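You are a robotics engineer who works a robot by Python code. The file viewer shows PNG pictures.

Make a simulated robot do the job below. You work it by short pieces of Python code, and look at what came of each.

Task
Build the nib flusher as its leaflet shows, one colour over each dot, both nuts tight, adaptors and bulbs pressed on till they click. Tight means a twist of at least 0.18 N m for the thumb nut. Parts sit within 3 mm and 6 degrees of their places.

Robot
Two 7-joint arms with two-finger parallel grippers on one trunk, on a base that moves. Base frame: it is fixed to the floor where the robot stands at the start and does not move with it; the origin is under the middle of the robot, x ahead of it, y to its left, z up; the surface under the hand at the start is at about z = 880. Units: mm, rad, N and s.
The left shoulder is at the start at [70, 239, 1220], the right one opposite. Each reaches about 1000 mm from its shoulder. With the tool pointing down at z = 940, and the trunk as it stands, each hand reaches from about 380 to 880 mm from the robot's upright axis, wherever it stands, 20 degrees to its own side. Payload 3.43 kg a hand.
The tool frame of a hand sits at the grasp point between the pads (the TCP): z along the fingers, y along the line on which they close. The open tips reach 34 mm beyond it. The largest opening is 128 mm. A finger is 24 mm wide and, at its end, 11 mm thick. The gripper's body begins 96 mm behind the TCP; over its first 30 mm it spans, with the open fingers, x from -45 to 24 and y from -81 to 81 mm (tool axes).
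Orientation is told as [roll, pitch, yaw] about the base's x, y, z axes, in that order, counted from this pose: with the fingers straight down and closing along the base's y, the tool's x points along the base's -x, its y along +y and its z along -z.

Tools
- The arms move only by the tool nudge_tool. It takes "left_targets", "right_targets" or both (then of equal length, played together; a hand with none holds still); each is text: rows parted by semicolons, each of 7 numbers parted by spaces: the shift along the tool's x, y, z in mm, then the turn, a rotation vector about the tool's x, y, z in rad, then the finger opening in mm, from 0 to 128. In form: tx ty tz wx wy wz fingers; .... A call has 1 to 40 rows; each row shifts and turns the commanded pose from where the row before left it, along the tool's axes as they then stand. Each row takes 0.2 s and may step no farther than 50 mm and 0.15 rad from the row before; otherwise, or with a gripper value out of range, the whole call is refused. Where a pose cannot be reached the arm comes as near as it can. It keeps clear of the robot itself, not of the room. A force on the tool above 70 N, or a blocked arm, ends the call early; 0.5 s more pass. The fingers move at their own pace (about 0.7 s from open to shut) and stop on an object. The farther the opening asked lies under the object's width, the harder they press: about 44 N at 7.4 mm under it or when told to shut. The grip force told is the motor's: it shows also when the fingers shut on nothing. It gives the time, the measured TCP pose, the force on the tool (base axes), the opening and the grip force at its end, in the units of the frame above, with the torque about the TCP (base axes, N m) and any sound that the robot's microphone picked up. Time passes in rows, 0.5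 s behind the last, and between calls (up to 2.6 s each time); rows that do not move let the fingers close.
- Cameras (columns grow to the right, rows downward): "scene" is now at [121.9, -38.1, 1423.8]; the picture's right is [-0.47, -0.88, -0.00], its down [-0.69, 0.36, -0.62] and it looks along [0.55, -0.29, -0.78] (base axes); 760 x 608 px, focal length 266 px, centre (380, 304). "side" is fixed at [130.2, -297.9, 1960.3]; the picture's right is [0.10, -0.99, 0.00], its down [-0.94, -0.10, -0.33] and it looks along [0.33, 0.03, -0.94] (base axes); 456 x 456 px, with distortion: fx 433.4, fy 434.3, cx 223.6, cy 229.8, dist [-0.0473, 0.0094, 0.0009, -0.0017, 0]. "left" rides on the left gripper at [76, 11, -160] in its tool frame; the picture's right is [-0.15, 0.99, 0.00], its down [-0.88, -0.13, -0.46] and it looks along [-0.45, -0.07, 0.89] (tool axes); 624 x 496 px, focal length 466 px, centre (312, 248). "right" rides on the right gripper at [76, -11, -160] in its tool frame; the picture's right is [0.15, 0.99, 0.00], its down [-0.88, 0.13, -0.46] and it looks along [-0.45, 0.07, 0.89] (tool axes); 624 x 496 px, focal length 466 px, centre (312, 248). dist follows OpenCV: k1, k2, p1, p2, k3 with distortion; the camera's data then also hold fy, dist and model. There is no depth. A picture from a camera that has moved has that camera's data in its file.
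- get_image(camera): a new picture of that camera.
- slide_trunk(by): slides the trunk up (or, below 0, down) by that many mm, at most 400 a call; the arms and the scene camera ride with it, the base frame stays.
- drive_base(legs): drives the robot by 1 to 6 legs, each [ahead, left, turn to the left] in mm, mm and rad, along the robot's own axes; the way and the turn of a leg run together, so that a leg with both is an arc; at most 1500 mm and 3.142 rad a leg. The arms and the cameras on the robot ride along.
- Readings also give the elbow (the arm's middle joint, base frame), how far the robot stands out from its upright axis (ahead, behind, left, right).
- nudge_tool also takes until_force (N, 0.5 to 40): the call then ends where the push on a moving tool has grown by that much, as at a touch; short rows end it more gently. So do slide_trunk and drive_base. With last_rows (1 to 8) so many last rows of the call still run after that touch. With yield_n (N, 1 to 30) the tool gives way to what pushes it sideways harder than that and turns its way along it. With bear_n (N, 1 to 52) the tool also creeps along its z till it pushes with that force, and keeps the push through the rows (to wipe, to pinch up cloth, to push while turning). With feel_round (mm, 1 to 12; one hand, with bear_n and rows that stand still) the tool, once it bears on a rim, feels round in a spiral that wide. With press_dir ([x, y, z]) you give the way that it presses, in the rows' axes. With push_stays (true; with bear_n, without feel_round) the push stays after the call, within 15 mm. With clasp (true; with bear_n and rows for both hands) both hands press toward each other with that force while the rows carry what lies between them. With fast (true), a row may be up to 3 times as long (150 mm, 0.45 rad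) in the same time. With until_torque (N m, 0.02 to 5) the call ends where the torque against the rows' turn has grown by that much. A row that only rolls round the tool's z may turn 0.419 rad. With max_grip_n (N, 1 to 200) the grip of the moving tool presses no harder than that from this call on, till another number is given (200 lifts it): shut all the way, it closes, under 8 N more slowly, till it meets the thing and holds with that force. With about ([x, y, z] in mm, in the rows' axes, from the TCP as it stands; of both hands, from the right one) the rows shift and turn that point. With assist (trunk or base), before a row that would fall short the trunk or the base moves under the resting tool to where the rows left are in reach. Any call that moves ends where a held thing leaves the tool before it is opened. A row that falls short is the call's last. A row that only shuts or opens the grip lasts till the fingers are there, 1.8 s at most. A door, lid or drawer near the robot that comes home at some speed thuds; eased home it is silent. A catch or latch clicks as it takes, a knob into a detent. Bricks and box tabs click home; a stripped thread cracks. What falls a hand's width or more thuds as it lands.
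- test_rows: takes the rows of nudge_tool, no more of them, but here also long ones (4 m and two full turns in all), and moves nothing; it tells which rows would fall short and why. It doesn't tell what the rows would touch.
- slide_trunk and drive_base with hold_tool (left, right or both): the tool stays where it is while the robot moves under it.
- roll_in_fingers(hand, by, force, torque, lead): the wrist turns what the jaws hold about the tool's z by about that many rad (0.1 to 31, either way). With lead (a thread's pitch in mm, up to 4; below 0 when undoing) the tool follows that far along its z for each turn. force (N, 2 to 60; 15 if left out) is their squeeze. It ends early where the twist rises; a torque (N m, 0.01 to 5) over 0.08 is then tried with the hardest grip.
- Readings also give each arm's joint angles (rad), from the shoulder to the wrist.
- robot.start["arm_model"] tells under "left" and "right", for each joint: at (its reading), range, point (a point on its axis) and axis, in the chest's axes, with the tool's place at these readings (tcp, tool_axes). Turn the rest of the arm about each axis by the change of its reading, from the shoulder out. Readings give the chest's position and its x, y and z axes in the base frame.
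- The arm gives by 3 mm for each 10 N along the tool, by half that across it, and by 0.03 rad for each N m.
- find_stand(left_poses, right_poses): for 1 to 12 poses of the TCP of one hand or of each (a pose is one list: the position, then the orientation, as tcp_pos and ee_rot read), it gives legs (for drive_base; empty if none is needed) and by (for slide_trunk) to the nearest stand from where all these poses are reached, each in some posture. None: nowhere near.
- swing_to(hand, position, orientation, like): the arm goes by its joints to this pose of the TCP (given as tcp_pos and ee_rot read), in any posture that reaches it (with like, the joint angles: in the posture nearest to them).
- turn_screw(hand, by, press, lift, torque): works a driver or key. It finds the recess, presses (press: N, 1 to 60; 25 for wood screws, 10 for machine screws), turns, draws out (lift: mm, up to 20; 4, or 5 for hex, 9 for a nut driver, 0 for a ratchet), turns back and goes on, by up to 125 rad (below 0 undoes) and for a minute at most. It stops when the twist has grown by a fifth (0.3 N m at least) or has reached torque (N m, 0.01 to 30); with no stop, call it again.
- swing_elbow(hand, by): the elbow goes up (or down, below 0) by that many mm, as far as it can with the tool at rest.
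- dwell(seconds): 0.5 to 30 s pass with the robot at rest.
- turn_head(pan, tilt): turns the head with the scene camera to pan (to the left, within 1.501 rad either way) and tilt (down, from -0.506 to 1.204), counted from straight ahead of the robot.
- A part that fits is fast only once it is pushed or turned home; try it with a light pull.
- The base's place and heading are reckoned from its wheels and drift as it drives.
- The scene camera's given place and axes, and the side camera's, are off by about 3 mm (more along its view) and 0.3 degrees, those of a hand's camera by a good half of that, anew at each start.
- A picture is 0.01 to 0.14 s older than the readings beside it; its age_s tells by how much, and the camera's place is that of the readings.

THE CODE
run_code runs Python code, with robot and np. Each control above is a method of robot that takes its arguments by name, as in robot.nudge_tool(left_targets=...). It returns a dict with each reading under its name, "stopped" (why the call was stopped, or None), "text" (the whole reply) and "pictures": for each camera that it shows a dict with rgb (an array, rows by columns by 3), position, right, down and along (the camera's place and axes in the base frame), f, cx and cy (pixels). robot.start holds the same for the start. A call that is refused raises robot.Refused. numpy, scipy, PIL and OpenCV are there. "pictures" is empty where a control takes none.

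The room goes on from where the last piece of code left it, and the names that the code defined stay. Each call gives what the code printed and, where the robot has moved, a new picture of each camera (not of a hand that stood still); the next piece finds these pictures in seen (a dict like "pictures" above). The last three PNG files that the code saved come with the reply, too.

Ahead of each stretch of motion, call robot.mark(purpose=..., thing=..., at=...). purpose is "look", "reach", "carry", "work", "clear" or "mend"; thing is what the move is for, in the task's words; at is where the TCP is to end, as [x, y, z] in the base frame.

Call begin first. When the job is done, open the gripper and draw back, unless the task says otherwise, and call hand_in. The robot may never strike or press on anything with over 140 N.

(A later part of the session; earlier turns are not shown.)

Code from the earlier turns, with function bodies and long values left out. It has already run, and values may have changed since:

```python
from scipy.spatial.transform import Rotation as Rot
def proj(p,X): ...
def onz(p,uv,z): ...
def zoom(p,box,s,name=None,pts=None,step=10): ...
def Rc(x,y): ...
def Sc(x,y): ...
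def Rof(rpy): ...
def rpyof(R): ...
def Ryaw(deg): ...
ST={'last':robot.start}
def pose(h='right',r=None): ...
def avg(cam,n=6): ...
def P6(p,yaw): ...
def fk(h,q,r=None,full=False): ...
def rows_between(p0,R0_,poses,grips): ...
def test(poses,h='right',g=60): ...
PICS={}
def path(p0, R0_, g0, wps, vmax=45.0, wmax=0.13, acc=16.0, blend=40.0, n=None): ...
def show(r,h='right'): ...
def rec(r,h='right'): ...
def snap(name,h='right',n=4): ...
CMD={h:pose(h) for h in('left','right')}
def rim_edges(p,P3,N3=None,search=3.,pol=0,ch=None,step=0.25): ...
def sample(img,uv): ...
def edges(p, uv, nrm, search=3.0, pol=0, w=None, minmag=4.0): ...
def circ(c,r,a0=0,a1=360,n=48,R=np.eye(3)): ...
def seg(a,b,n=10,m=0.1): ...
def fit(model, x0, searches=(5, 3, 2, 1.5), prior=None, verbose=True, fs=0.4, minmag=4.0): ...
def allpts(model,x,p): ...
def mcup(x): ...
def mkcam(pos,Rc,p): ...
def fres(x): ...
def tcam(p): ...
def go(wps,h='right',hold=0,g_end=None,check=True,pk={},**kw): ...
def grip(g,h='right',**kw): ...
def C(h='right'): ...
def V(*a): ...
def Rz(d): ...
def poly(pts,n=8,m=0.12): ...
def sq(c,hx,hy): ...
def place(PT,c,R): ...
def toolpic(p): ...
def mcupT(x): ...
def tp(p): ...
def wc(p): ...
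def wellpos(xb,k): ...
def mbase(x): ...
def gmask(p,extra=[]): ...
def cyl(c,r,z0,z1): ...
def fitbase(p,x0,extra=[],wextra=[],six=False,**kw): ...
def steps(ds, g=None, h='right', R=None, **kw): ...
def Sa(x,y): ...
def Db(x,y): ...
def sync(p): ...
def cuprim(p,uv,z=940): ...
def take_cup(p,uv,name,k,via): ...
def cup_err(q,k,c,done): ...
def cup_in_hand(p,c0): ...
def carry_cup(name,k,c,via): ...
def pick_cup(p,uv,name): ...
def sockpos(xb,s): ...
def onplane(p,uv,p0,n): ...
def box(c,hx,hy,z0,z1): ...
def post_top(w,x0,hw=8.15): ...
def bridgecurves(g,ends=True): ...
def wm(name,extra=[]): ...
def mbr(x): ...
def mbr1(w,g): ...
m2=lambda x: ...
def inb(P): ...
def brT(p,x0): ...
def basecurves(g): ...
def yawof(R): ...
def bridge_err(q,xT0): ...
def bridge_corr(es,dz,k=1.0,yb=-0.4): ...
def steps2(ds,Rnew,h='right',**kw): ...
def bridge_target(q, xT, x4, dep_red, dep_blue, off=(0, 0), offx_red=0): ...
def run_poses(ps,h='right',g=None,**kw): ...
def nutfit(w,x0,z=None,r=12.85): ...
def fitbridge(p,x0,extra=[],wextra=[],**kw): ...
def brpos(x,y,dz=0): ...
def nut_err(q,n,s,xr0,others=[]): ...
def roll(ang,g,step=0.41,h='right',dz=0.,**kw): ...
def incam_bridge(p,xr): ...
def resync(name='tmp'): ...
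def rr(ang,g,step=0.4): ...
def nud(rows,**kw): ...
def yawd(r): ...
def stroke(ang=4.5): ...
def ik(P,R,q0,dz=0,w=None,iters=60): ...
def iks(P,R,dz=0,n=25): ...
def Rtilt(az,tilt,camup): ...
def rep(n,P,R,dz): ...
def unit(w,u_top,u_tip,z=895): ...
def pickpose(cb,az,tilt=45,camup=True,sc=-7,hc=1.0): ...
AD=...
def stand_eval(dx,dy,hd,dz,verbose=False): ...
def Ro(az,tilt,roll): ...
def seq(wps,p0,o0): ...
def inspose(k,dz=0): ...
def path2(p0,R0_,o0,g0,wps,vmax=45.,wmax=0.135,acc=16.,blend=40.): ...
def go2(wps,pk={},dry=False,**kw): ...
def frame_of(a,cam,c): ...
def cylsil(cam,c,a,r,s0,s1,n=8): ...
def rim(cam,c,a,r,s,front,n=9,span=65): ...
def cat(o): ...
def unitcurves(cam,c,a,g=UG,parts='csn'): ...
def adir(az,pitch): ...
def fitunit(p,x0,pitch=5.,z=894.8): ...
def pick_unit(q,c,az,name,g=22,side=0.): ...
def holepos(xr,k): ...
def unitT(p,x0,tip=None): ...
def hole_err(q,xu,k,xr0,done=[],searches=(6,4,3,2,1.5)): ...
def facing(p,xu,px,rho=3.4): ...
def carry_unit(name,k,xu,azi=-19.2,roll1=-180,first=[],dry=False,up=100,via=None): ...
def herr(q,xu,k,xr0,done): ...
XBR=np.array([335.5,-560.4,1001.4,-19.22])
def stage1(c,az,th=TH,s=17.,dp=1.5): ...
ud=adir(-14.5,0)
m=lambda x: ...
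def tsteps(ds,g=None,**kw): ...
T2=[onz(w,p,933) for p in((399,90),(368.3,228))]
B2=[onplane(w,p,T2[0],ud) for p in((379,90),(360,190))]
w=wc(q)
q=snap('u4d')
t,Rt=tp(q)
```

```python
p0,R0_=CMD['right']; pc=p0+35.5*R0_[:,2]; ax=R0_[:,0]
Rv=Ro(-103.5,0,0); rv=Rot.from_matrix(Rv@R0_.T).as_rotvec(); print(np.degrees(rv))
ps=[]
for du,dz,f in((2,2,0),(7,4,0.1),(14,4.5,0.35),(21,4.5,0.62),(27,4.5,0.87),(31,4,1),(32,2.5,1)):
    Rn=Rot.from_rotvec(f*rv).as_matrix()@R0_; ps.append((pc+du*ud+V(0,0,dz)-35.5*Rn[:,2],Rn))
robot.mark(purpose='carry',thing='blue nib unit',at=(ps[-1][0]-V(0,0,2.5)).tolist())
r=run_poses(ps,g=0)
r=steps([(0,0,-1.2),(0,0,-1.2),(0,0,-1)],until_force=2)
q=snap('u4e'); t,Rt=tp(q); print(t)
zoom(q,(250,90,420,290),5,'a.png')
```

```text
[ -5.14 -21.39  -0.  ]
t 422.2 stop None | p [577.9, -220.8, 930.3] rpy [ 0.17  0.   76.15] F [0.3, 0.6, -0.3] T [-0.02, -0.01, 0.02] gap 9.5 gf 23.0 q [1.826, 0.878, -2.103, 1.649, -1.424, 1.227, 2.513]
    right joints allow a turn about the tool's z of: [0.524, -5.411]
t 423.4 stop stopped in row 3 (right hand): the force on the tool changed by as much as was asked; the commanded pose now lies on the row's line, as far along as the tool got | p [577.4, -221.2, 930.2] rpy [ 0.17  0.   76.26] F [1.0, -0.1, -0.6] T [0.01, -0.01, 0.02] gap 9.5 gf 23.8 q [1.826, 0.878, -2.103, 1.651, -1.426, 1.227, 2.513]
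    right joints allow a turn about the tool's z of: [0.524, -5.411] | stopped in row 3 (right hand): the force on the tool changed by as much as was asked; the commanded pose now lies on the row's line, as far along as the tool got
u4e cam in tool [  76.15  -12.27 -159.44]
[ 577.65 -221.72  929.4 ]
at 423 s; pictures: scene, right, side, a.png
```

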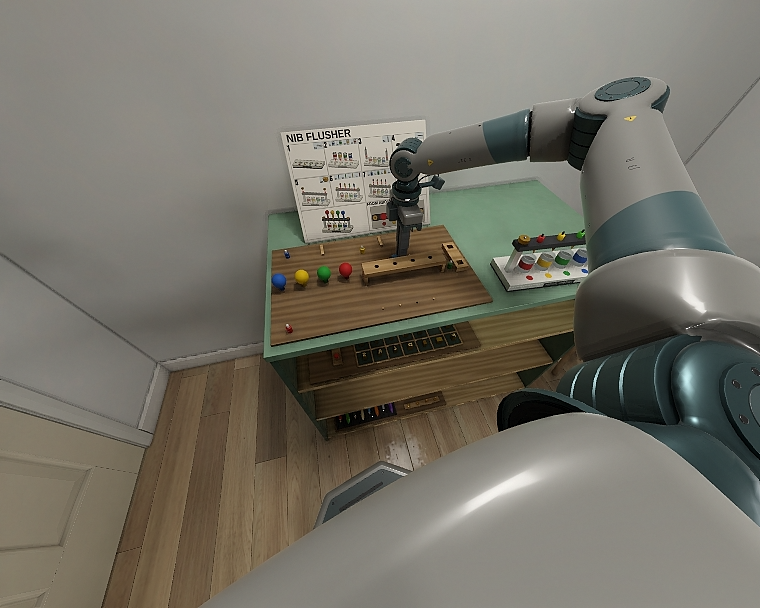

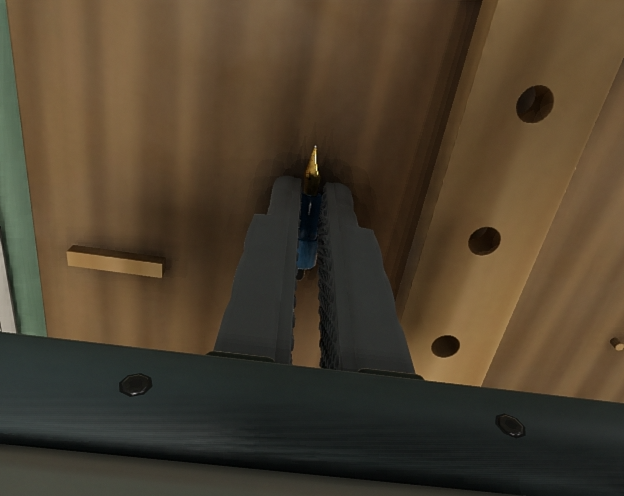

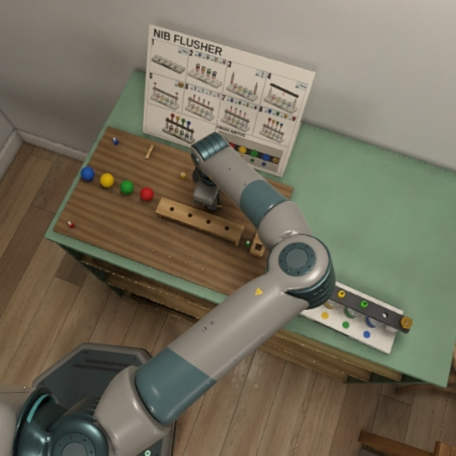

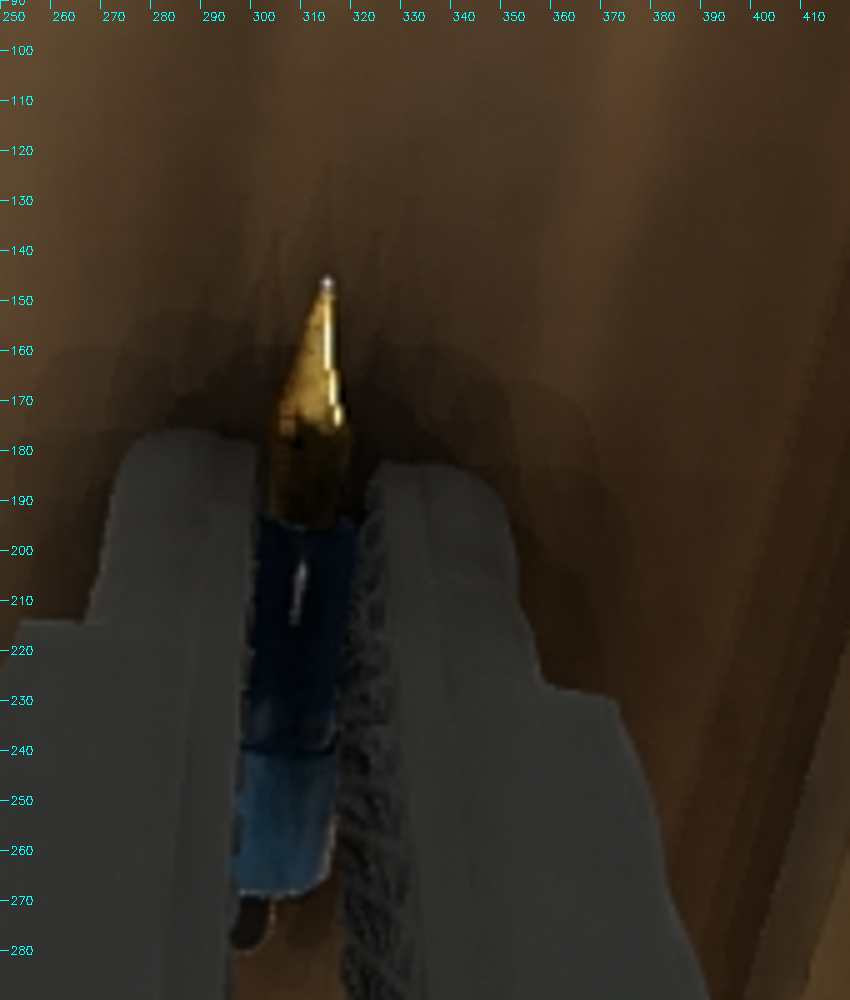

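```python
robot.mark(purpose='reach',thing='blue nib unit',at=pickpose(t-15*adir(-103.5,0),-103.5)[0].tolist())
r=grip(21)
q=snap('u4f'); t,Rt=tp(q); w=wc(q)
zoom(q,(250,120,400,300),5,'a.png')
```

```text
t 423.8 stop None | p [577.5, -220.6, 930.4] rpy [ 0.29  0.11 76.26] F [-0.6, 0.0, -0.9] T [-0.02, -0.01, 0.01] gap 21.1 gf 0.1 q [1.826, 0.876, -2.103, 1.649, -1.424, 1.229, 2.513]
    right joints allow a turn about the tool's z of: [0.524, -5.411]
u4f cam in tool [  78.23  -11.47 -158.2 ]
at 424 s; pictures: scene, right, side, a.png
```

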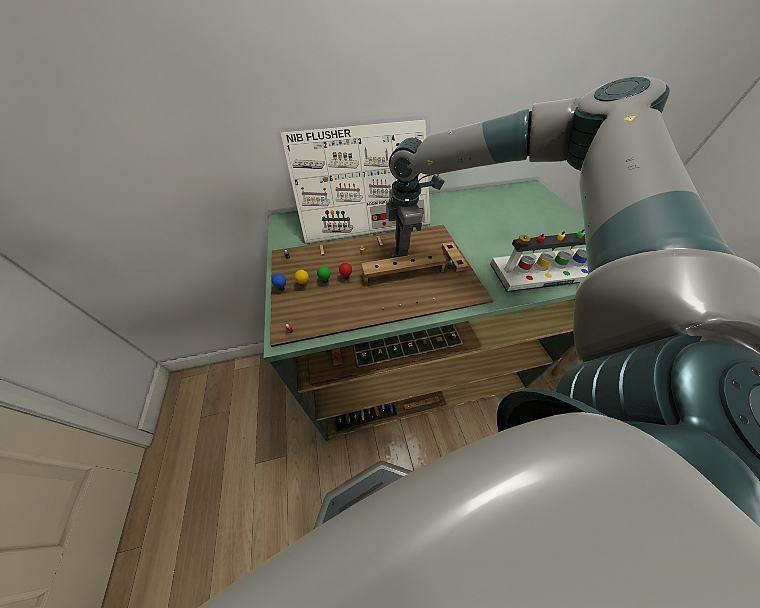

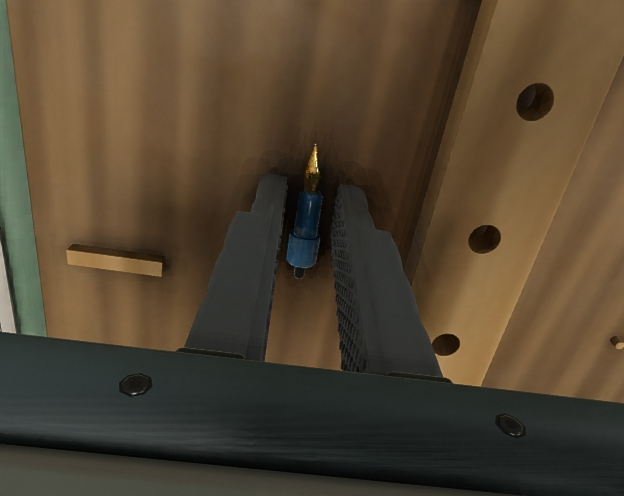

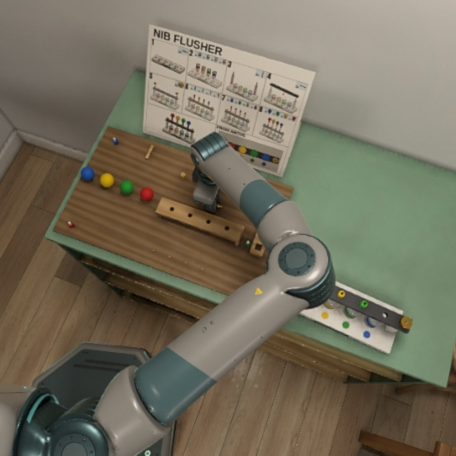

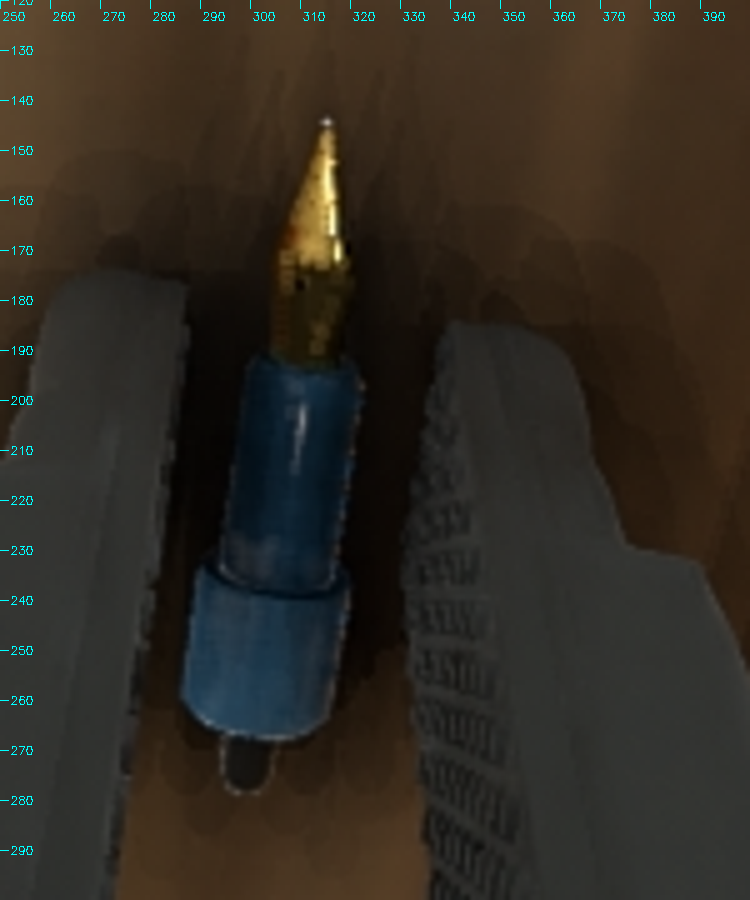

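```python
a_=onz(w,(315.3,144.5),891.2); b_=onz(w,(299,277),896.7); print(a_,b_,np.linalg.norm(a_-b_))
az0=np.degrees(np.arctan2(*(a_-b_)[1::-1])); c0=a_-42.5*adir(az0,5)
c,az=fitunit(q,[c0[0],c0[1],az0]); print(c,az)
sync(q); p0,R0_=CMD['right']; P,R=pickpose(c,az0); k0=p0+R0_@V(-12,0,34); k1=P+R@V(-12,0,34)+V(0,0,17)
rv=Rot.from_matrix(R@R0_.T).as_rotvec(); ps=[]
for f,g_ in((0.02,0.35),(0.1,0.7),(0.24,0.9),(0.4,1),(0.57,1),(0.73,1),(0.87,1),(0.96,1),(1,1)):
    Rn=Rot.from_rotvec(f*rv).as_matrix()@R0_; k=k0+(k1-k0)*V(f,f,g_); ps.append((k-Rn@V(-12,0,34),Rn))
print(robot.test_rows(right_targets=rows_between(*CMD['right'],ps,[21]*len(ps)))['text'])
r=run_poses(ps,g=21); ST['o']=(az0,45,0)
q=snap('u4g'); w=wc(q)
zoom(q,(220,120,420,290),5,'a.png')
```

```text
[ 571.58 -248.61  891.2 ] [ 584.98 -187.64  896.7 ] 62.66432588086556
fit [ 579.85 -209.02 -104.04] n 54 mad 0.354 sd [0.08 0.14 0.38]
[ 579.85 -209.02  894.8 ] -104.03958058659923
every row is in reach
t 426.0 stop None | p [585.6, -185.5, 939.4] rpy [ 0.17 44.75 77.29] F [0.1, 0.4, -0.5] T [0.0, -0.02, 0.0] gap 21.1 gf 0.0 q [1.789, 0.401, -2.262, 1.482, -1.573, 1.73, 2.782]
    right joints allow a turn about the tool's z of: [0.175, -5.76]
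u4g cam in tool [  76.95  -11.5  -161.01]
at 426 s; pictures: scene, right, side, a.png
```

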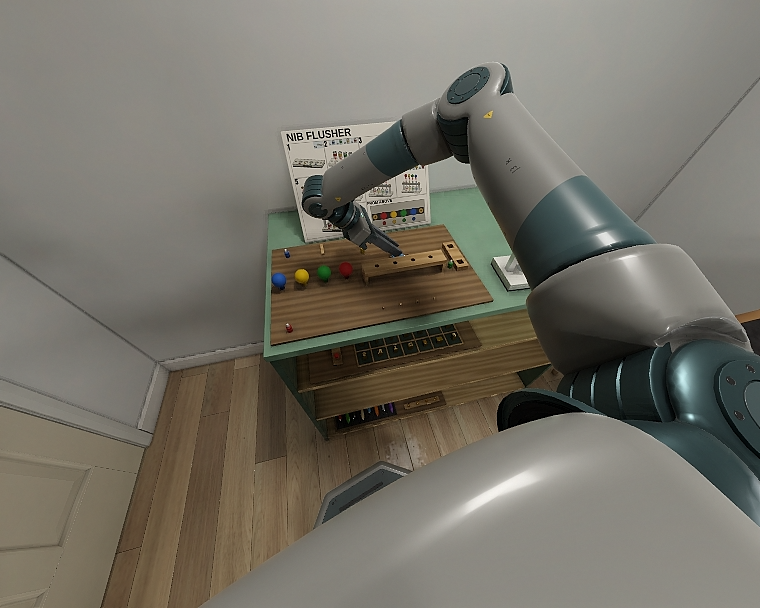

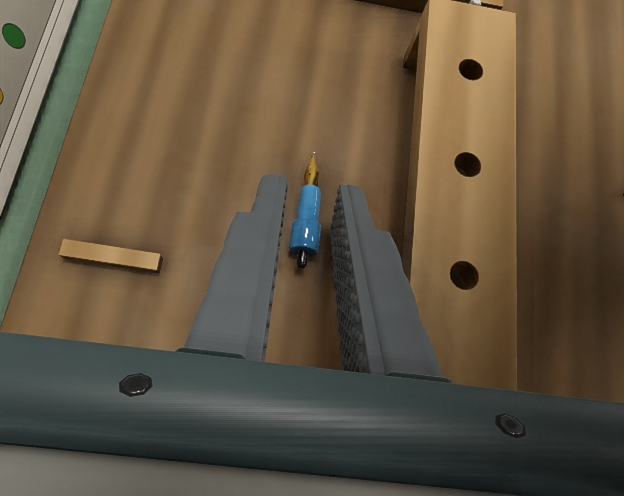

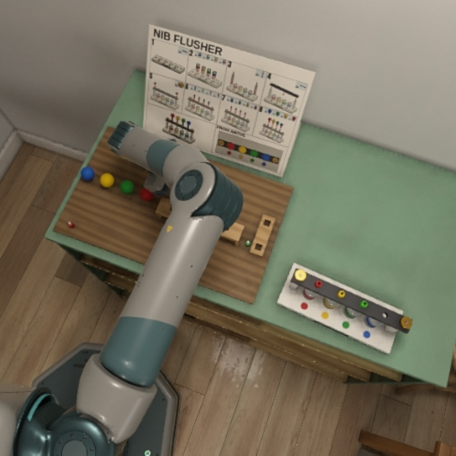

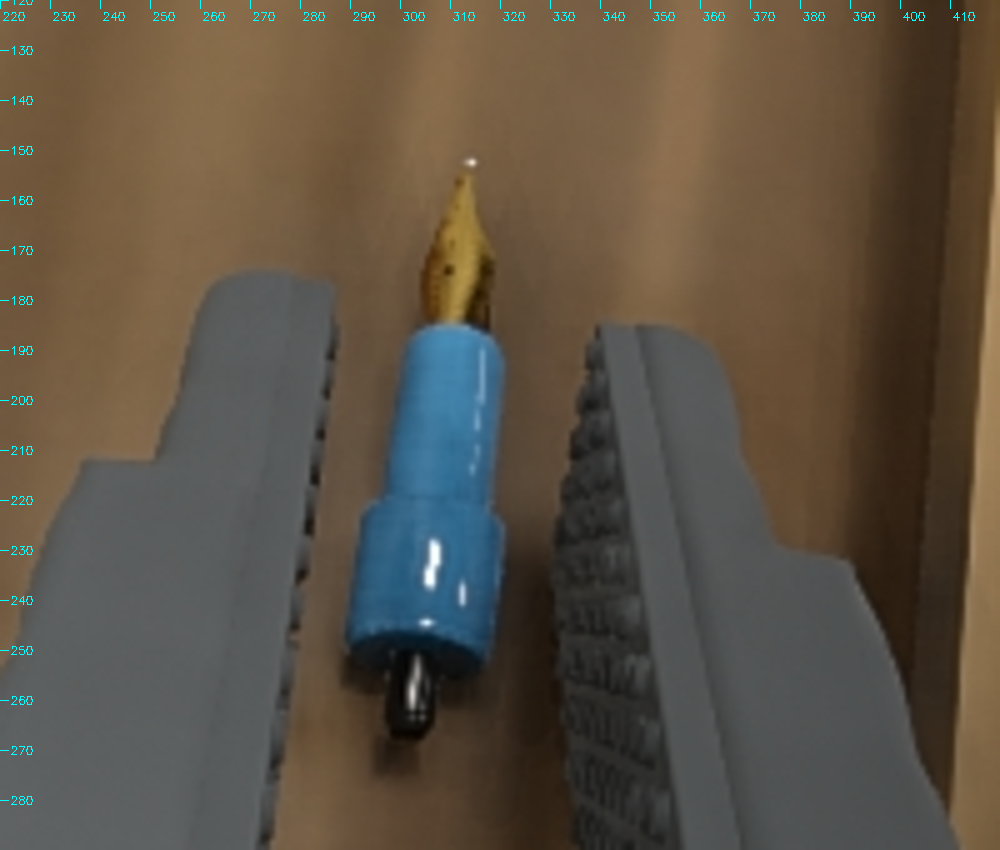

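```python
a_=onz(w,(314.2,152.3),891.2); b_=onz(w,(301.5,266),896.7); print(a_,b_,np.linalg.norm(a_-b_))
az0=np.degrees(np.arctan2(*(a_-b_)[1::-1])); c0=a_-42.5*adir(az0,5)
c,az=fitunit(q,[c0[0],c0[1],az0]); print(c,az,az0)
r=pick_unit(q,c+0.5*adir(az,0),az,'blue nib unit',g=21)
q=snap('u4h'); print(tp(q)[0],pickpose(c,az,hc=0.8)[0])
zoom(q,(220,120,420,290),5,'a.png')
```

```text
[ 570.26 -249.74  891.2 ] [ 584.45 -187.63  896.7 ] 63.94809547307752
fit [ 579.4  -207.99 -103.92] n 57 mad 0.302 sd [0.06 0.13 0.29]
[ 579.4  -207.99  894.8 ] -103.92469757311301 -102.87011036607079
t 427.4 stop None | p [585.2, -184.8, 922.3] rpy [ 0.29 45.09 76.2 ] F [-0.8, -0.3, 2.5] T [-0.02, -0.02, 0.01] gap 21.1 gf 0.0 q [1.754, 0.389, -2.264, 1.456, -1.576, 1.719, 2.798]
    right joints allow a turn about the tool's z of: [0.175, -5.76]
u4h cam in tool [  75.66  -11.89 -160.57]
[ 585.67 -184.49  922.41] [ 584.83 -186.1   921.33]
at 427 s; pictures: scene, right, side, a.png
```

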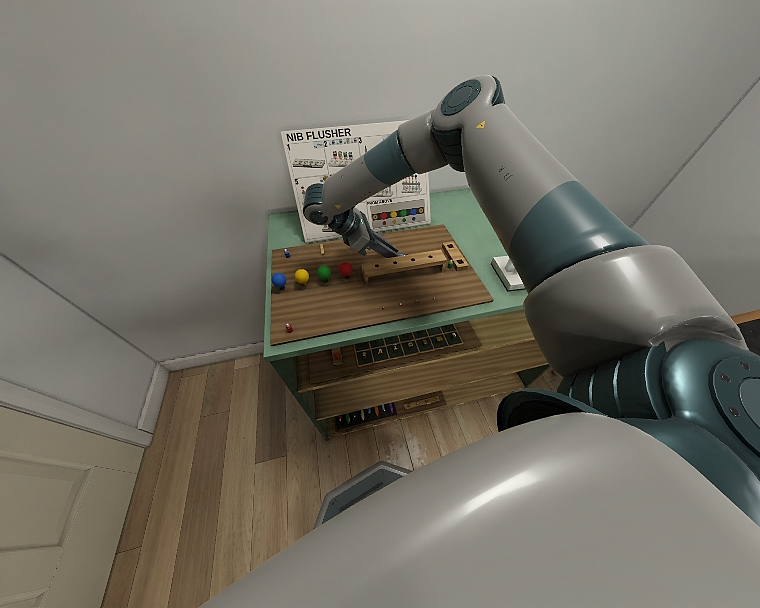

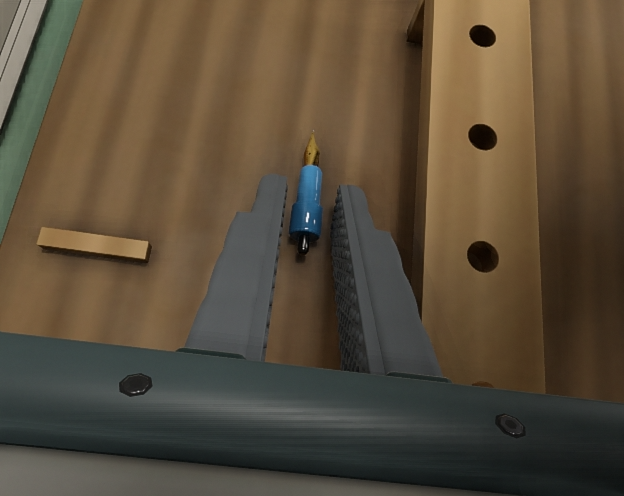

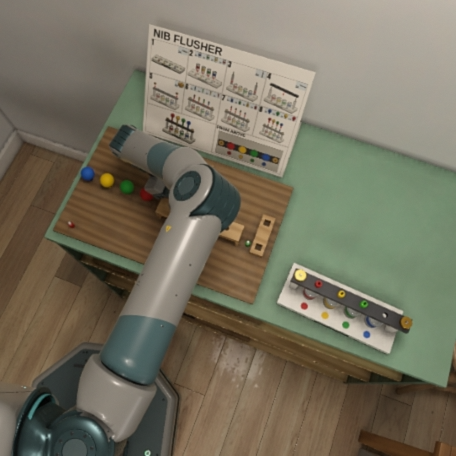

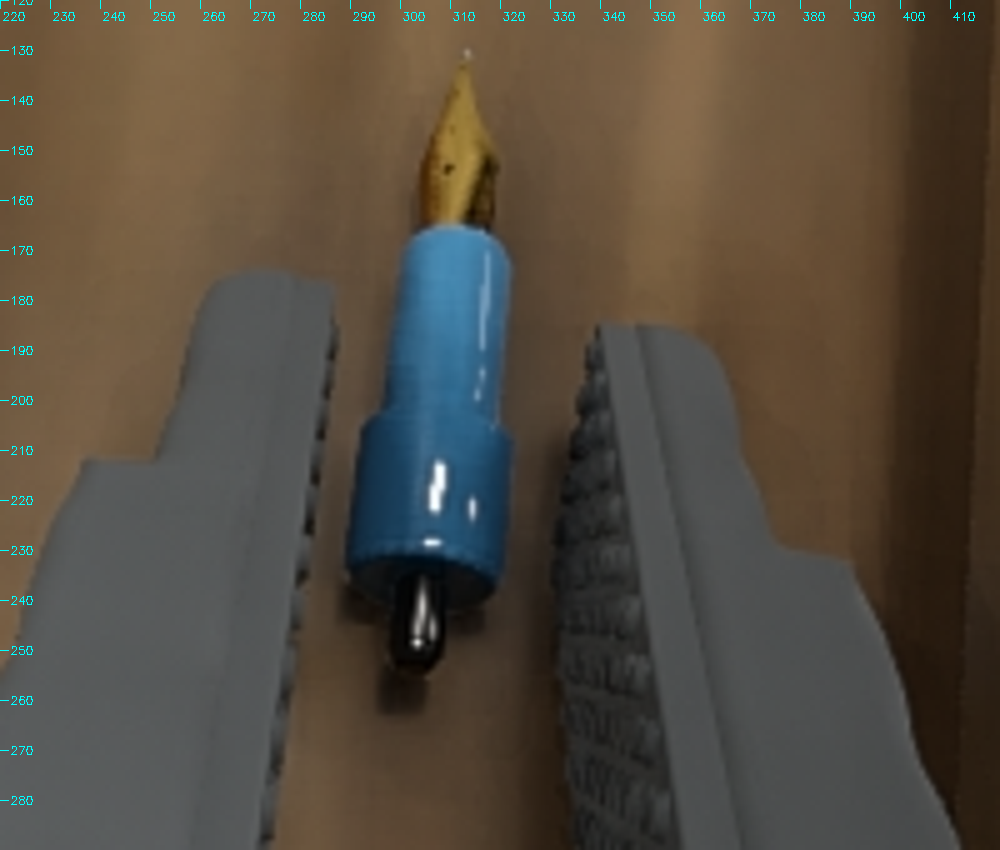

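```python
r=steps([(0,0,0.4),(0,0,0)],g=[21,0],max_grip_n=28)
q=snap('u4i'); xu,au=unitT(q,[-2.4,0,35.5,40,0]); t,Rt=tp(q); print('axis z',(t+Rt@xu[:3])[2])
zoom(toolpic(q),(270,120,350,260),8,'a.png',ST['upts'],step=5)
```

```text
t 428.6 stop None | p [585.0, -185.1, 922.3] rpy [ 0.06 45.26 76.15] F [-1.0, -0.2, 2.4] T [-0.05, 0.06, -0.03] gap 12.6 gf 25.8 q [1.754, 0.387, -2.267, 1.454, -1.578, 1.721, 2.8]
    right joints allow a turn about the tool's z of: [0.175, -5.76]
u4i cam in tool [  75.42  -12.01 -160.45]
unit in tool (np.int64(39), array([-2.57, -0.01, 35.43, 40.11, -0.64]))
axis z 895.5965363085994
at 429 s; pictures: scene, right, side, a.png
```

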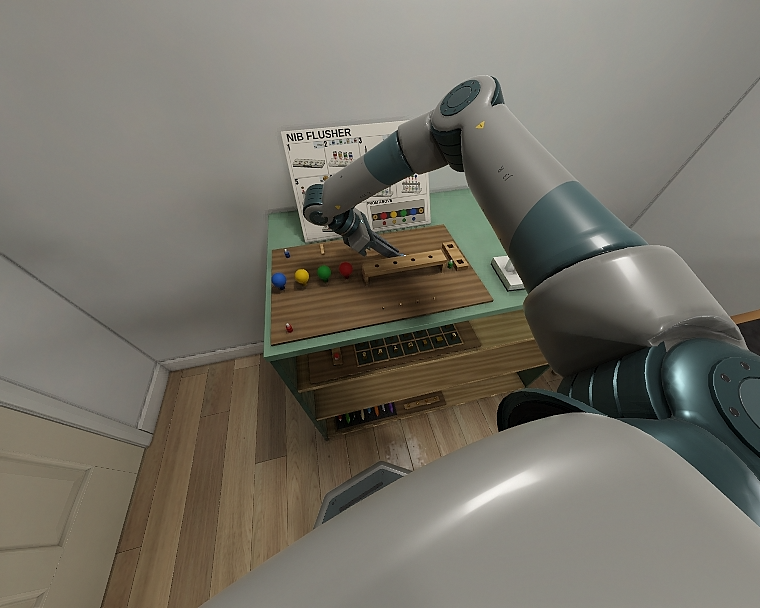

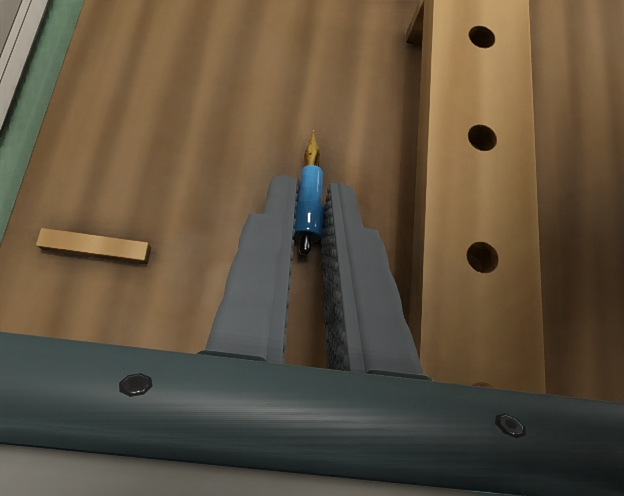

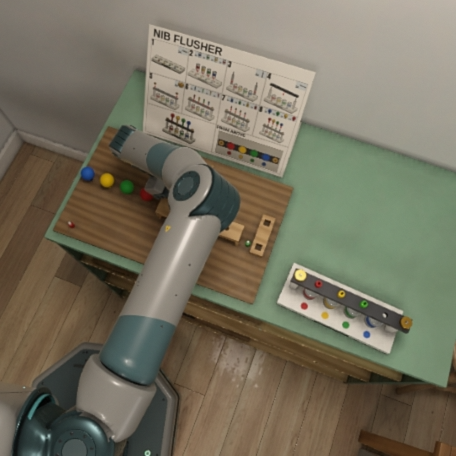

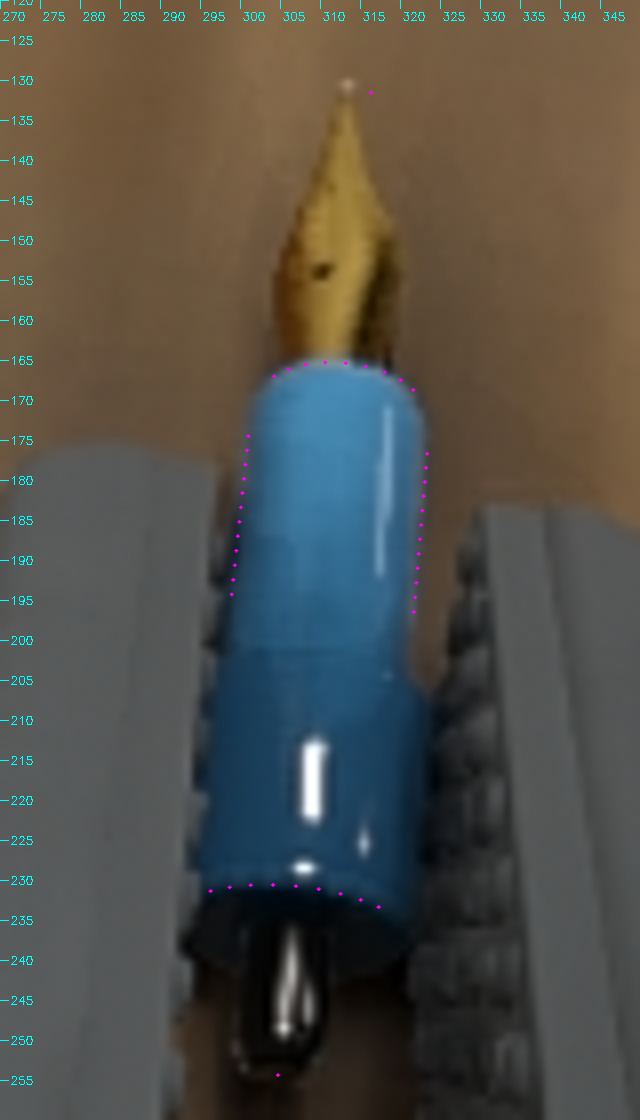

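```python
print(facing(q,xu,(310.2,153.8)))
xu=np.array([-2.7,-0.05,35.7,40,-0.3]); sync(q); ST['o']=(az,45,0)
o1=(-51,40,-180); mid=tuple((V(*ST['o'])+V(*o1))/2)
q=carry_unit('blue nib unit',3,xu,azi=-51,via=[(V(500,-400,1110),mid,0)],up=110)
e,xr=herr(q,xu,3,XBR,[0,1,2])
zoom(ST['fitpts'][0],(150,60,520,380),3,'a.png',ST['fitpts'][1])
```

```text
(np.float64(27.50929811309669), np.float64(37.56149114851627), array([0.01, 1.  , 0.01]))
36 rows; every row is in reach
t 436.9 stop None | p [291.5, -616.3, 1079.5] rpy [ -0.52 -39.88 -51.28] F [-0.5, 0.1, 0.1] T [-0.02, 0.0, -0.01] gap 12.6 gf 26.3 q [2.325, 2.049, -1.834, 2.103, -2.218, 1.646, -2.346]
    right joints allow a turn about the tool's z of: [5.585, -0.698]
blue nib unit_h cam in tool [  75.79  -13.08 -160.81]
unit in tool (np.int64(34), array([-2.54, -0.22, 35.79, 39.86, -0.5 ]))
fit [ 334.93 -561.39 1000.49  -19.25] n 31 mad 0.065 sd [0.13 0.27 0.2  0.02]
hole - section end [  2.89  -1.52 -33.29] in bridge axes [  3.23  -0.48 -33.29] axis lean deg [-0.54 -0.81]
e fixed depth [  2.79  -1.68 -33.29]
at 437 s; pictures: scene, right, side, a.png
```

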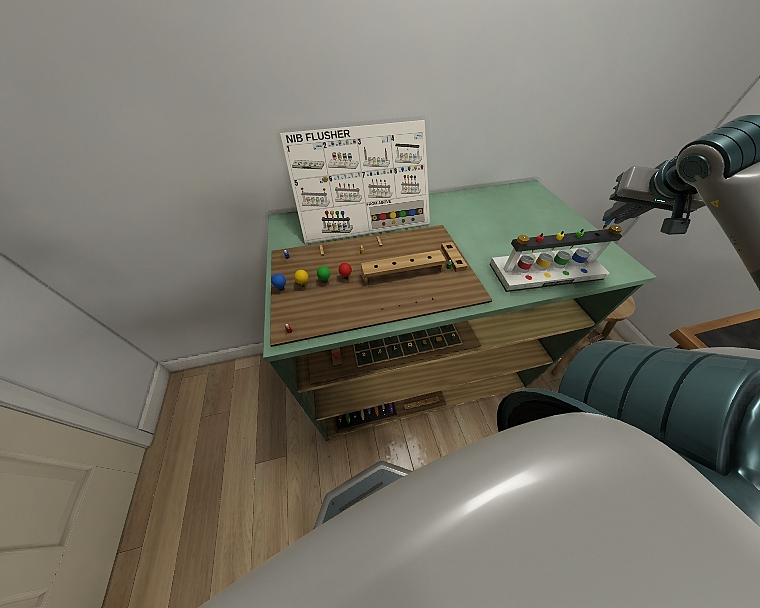

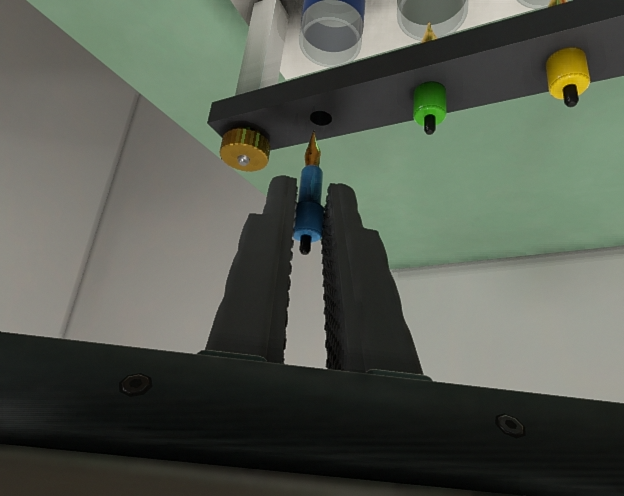

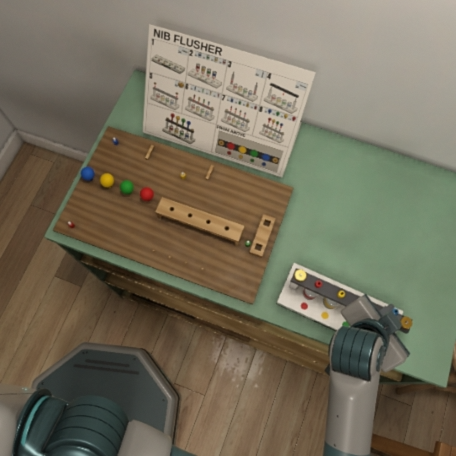

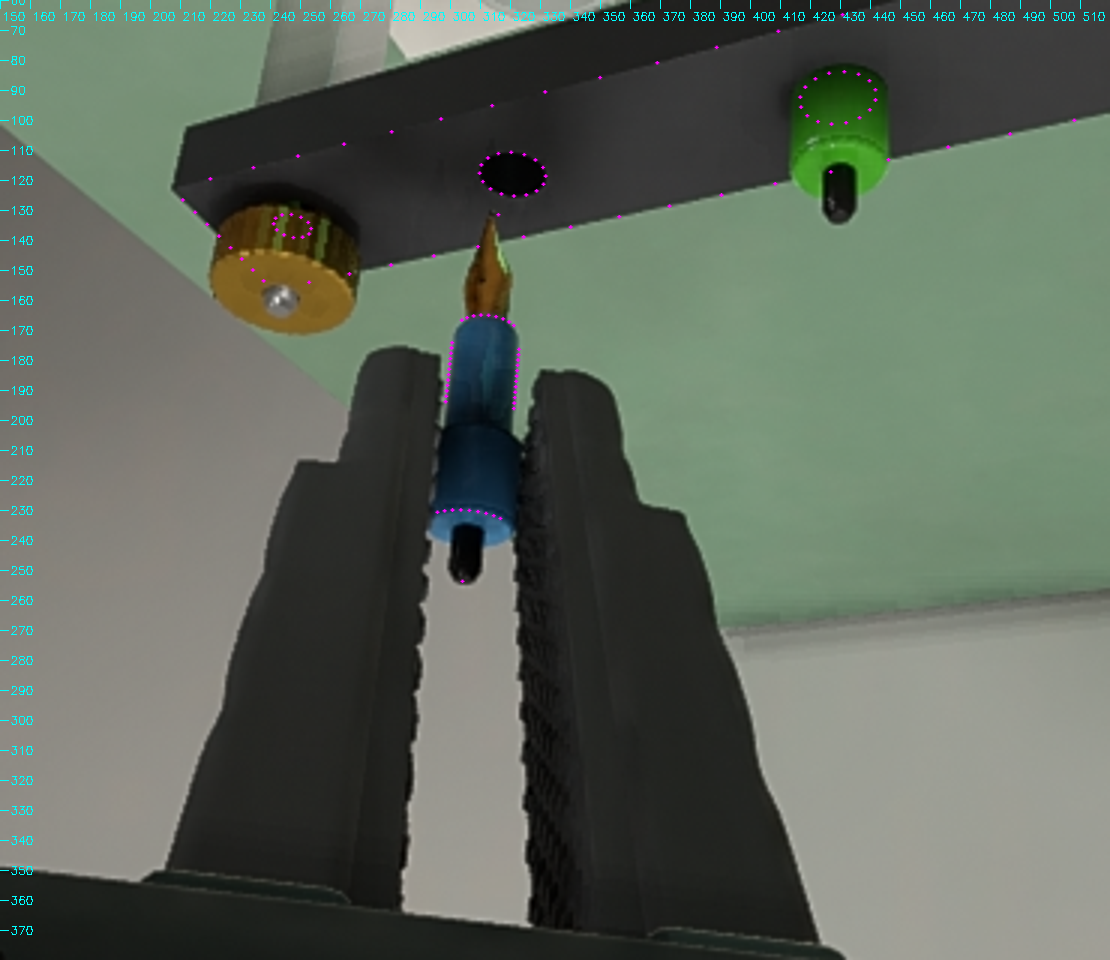

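```python
d=0.85*e[:2]
r=steps([(d[0]*0.6,d[1]*0.6,-2),(d[0]*0.4,d[1]*0.4,-3),(0,0,-4),(0,0,-4),(0,0,-4),(0,0,-4),(0,0,-4),(0,0,-3)],until_force=3)
q=snap('u4j'); e,xr=herr(q,xu,3,xr,[0,1,2])
zoom(ST['fitpts'][0],(240,120,400,260),6,'a.png',ST['fitpts'][1])
```

```text
t 438.9 stop None | p [294.6, -616.4, 1051.2] rpy [ -0.52 -39.88 -51.28] F [0.1, 0.4, -0.9] T [-0.01, 0.0, -0.01] gap 12.6 gf 25.2 q [2.344, 2.084, -1.918, 2.103, -2.269, 1.59, -2.337]
    right joints allow a turn about the tool's z of: [5.585, -0.698]
u4j cam in tool [  76.23  -12.53 -159.61]
unit in tool (np.int64(38), array([-2.63, -0.11, 35.74, 39.92, -0.57]))
fit [ 336.   -560.41 1000.74  -19.28] n 22 mad 0.07 sd [0.17 0.35 0.21 0.04]
hole - section end [-0.16 -0.59 -3.71] in bridge axes [ 0.04 -0.61 -3.71] axis lean deg [-0.58 -0.79]
e fixed depth [-0.3  -0.74 -3.71]
at 439 s; pictures: scene, right, side, a.png
```

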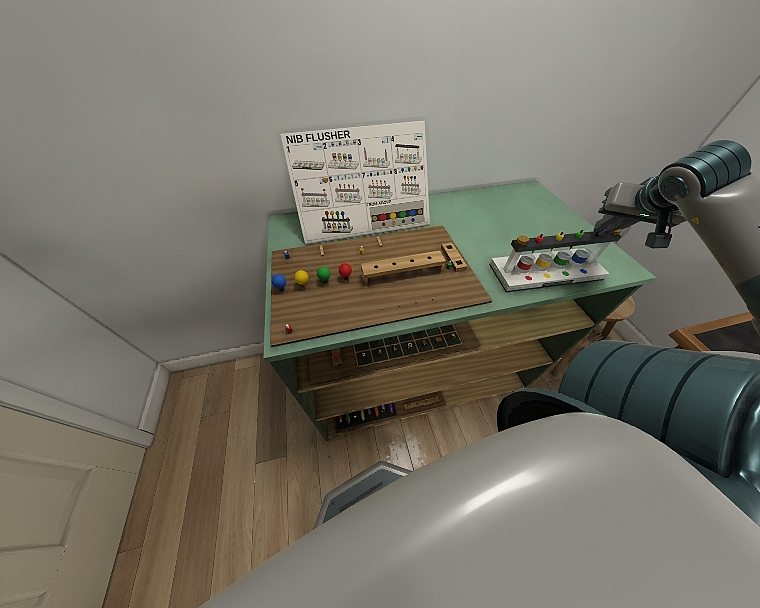

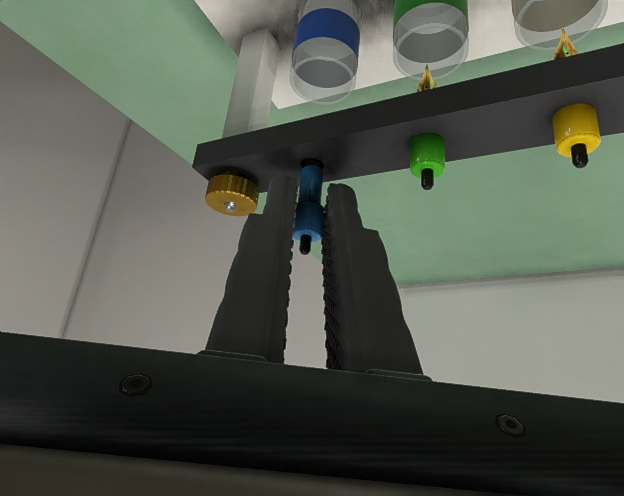

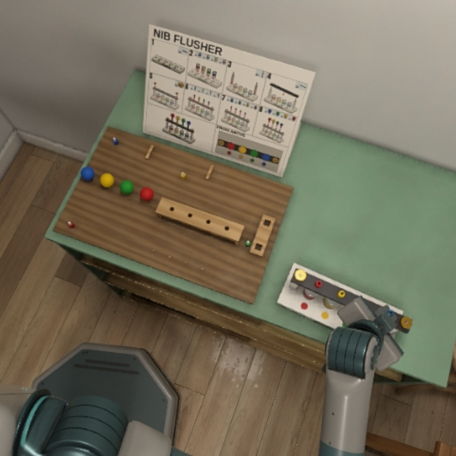

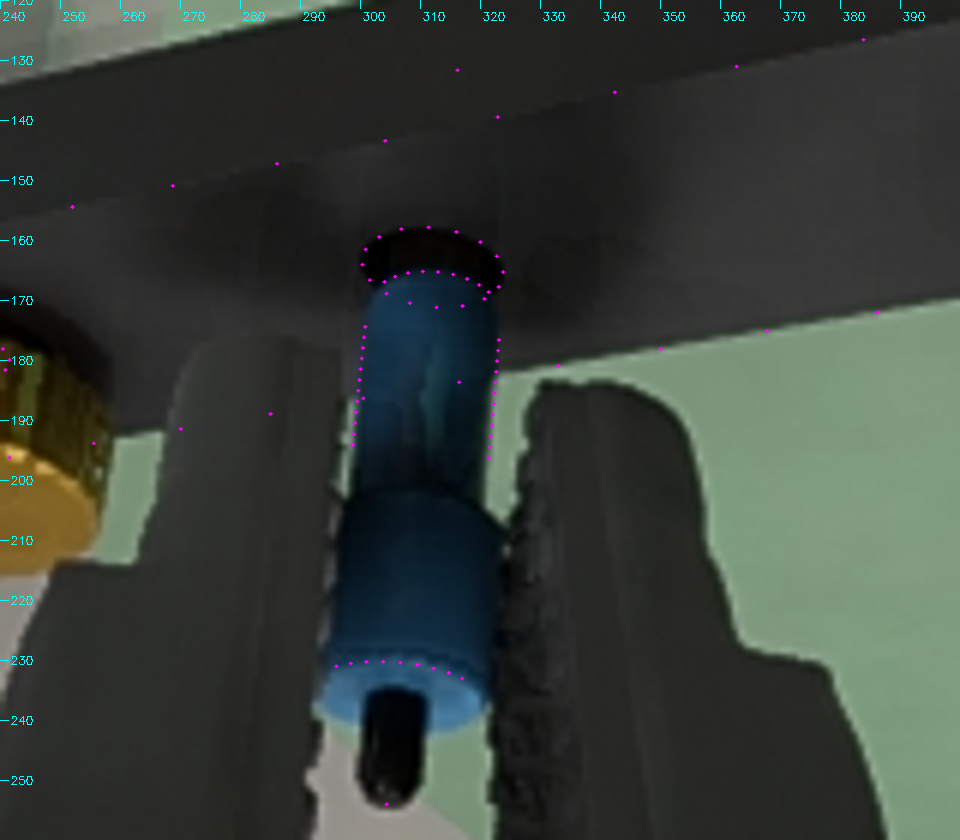

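```python
r=steps([(-0.15,-0.55,-1.5),(0,0,-2),(0,0,-2.2),(0,0,-2.5),(0,0,-2.5),(0,0,-2.5)],until_force=4)
if not r['stopped']:
    robot.mark(purpose='clear',thing='blue nib unit',at=(C()+V(0,0,60)).tolist())
    r=grip(22)
q=snap('u4k'); 
zoom(q,(240,90,400,260),6,'a.png')
```

```text
t 440.5 stop None | p [292.4, -617.2, 1038.0] rpy [ -0.29 -40.05 -51.28] F [3.0, -0.9, 1.2] T [-0.1, -0.09, 0.02] gap 12.6 gf 25.8 q [2.332, 2.101, -1.937, 2.105, -2.286, 1.555, -2.332]
    right joints allow a turn about the tool's z of: [5.585, -0.873]
t 441.4 stop None | p [291.9, -617.3, 1038.1] rpy [  0.17 -39.82 -51.62] F [-0.2, -0.7, 0.3] T [-0.01, 0.01, -0.01] gap 21.9 gf 0.0 q [2.332, 2.103, -1.936, 2.103, -2.278, 1.553, -2.334]
    right joints allow a turn about the tool's z of: [5.585, -0.873]
u4k cam in tool [  74.8   -11.41 -159.27]
at 441 s; pictures: scene, right, side, a.png
```

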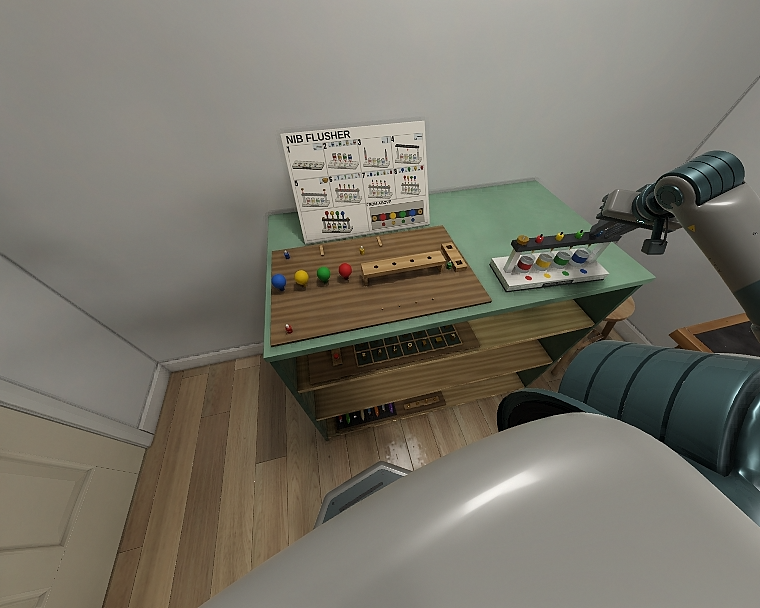

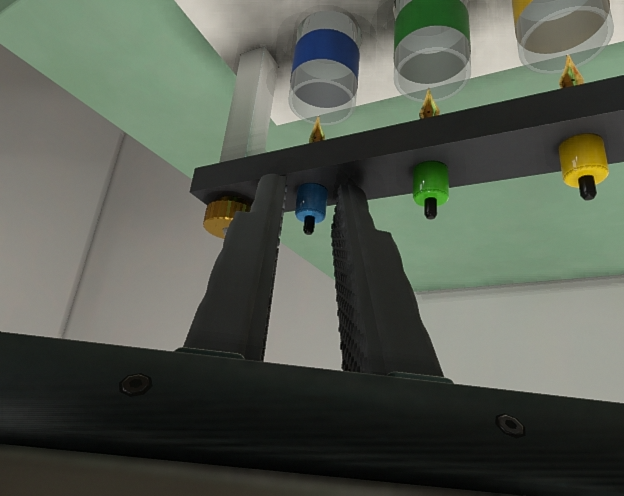

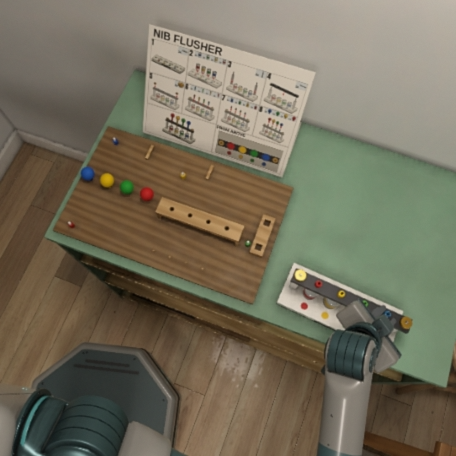

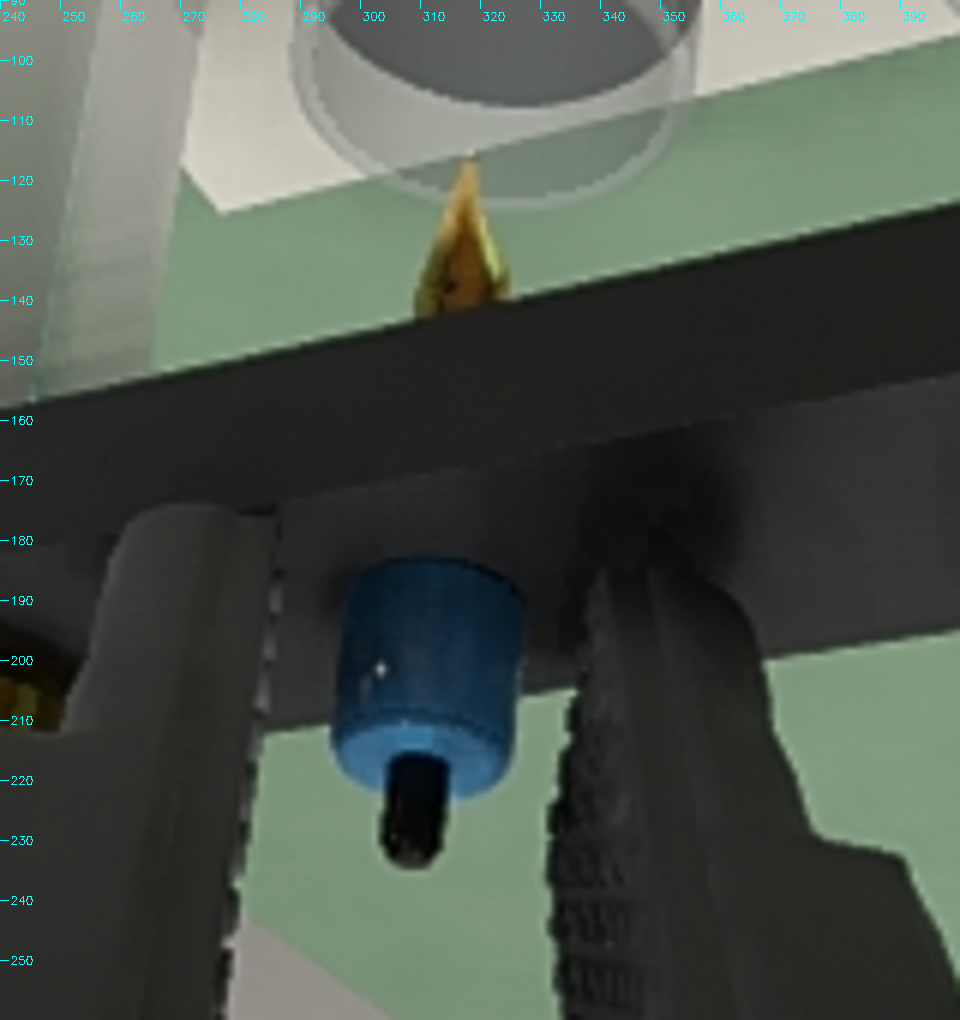

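```python
for nm in('green','yellow'):
  for k_,p_ in PICS.items():
    if 'rgb' in p_ and p_['rgb'].shape[1]==624:
        try: u=proj(wc(p_),np.array([AD[nm]]))[0]
        except Exception as ex: continue
        dd=(AD[nm]-p_['position'])@p_['along']
        if dd>0 and 10<u[0]<614 and 0<u[1]<340: print(nm,k_,u.round(),round(dd))
zoom(PICS['u2c'],(345,140,410,210),12,'a.png',step=5); zoom(PICS['u3b'],(450,25,515,95),12,'b.png',step=5)
```

```text
green R0 [394. 212.] 522
green c1a [279. 302.] 316
green c1c [614. 311.] 281
green c2a [159. 247.] 278
green blue cupb [135. 284.] 240
green blue2b [128. 295.] 239
green p1a [354. 157.] 291
green p1b [360. 181.] 260
green p2a [375.  33.] 259
green p2b [392.  37.] 225
green p2c [509. 264.] 316
green p2d [533. 284.] 286
green n2c [493. 237.] 353
green n2d [494. 240.] 349
green n2e [504. 246.] 333
green n2f [ 91. 214.] 319
green n2g [101. 233.] 323
green n2h [ 58. 122.] 288
green n2i [ 56. 135.] 290
green n2j [ 60. 148.] 294
green n2k [ 64. 152.] 294
green u4g [466.  12.] 265
yellow c4a [189. 105.] 245
yellow yellow cupb [156. 133.] 200
yellow b1a [445.  18.] 187
yellow b1b [462.  13.] 160
yellow u1a [546.   5.] 287
at 441 s; pictures: a.png, b.png
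```

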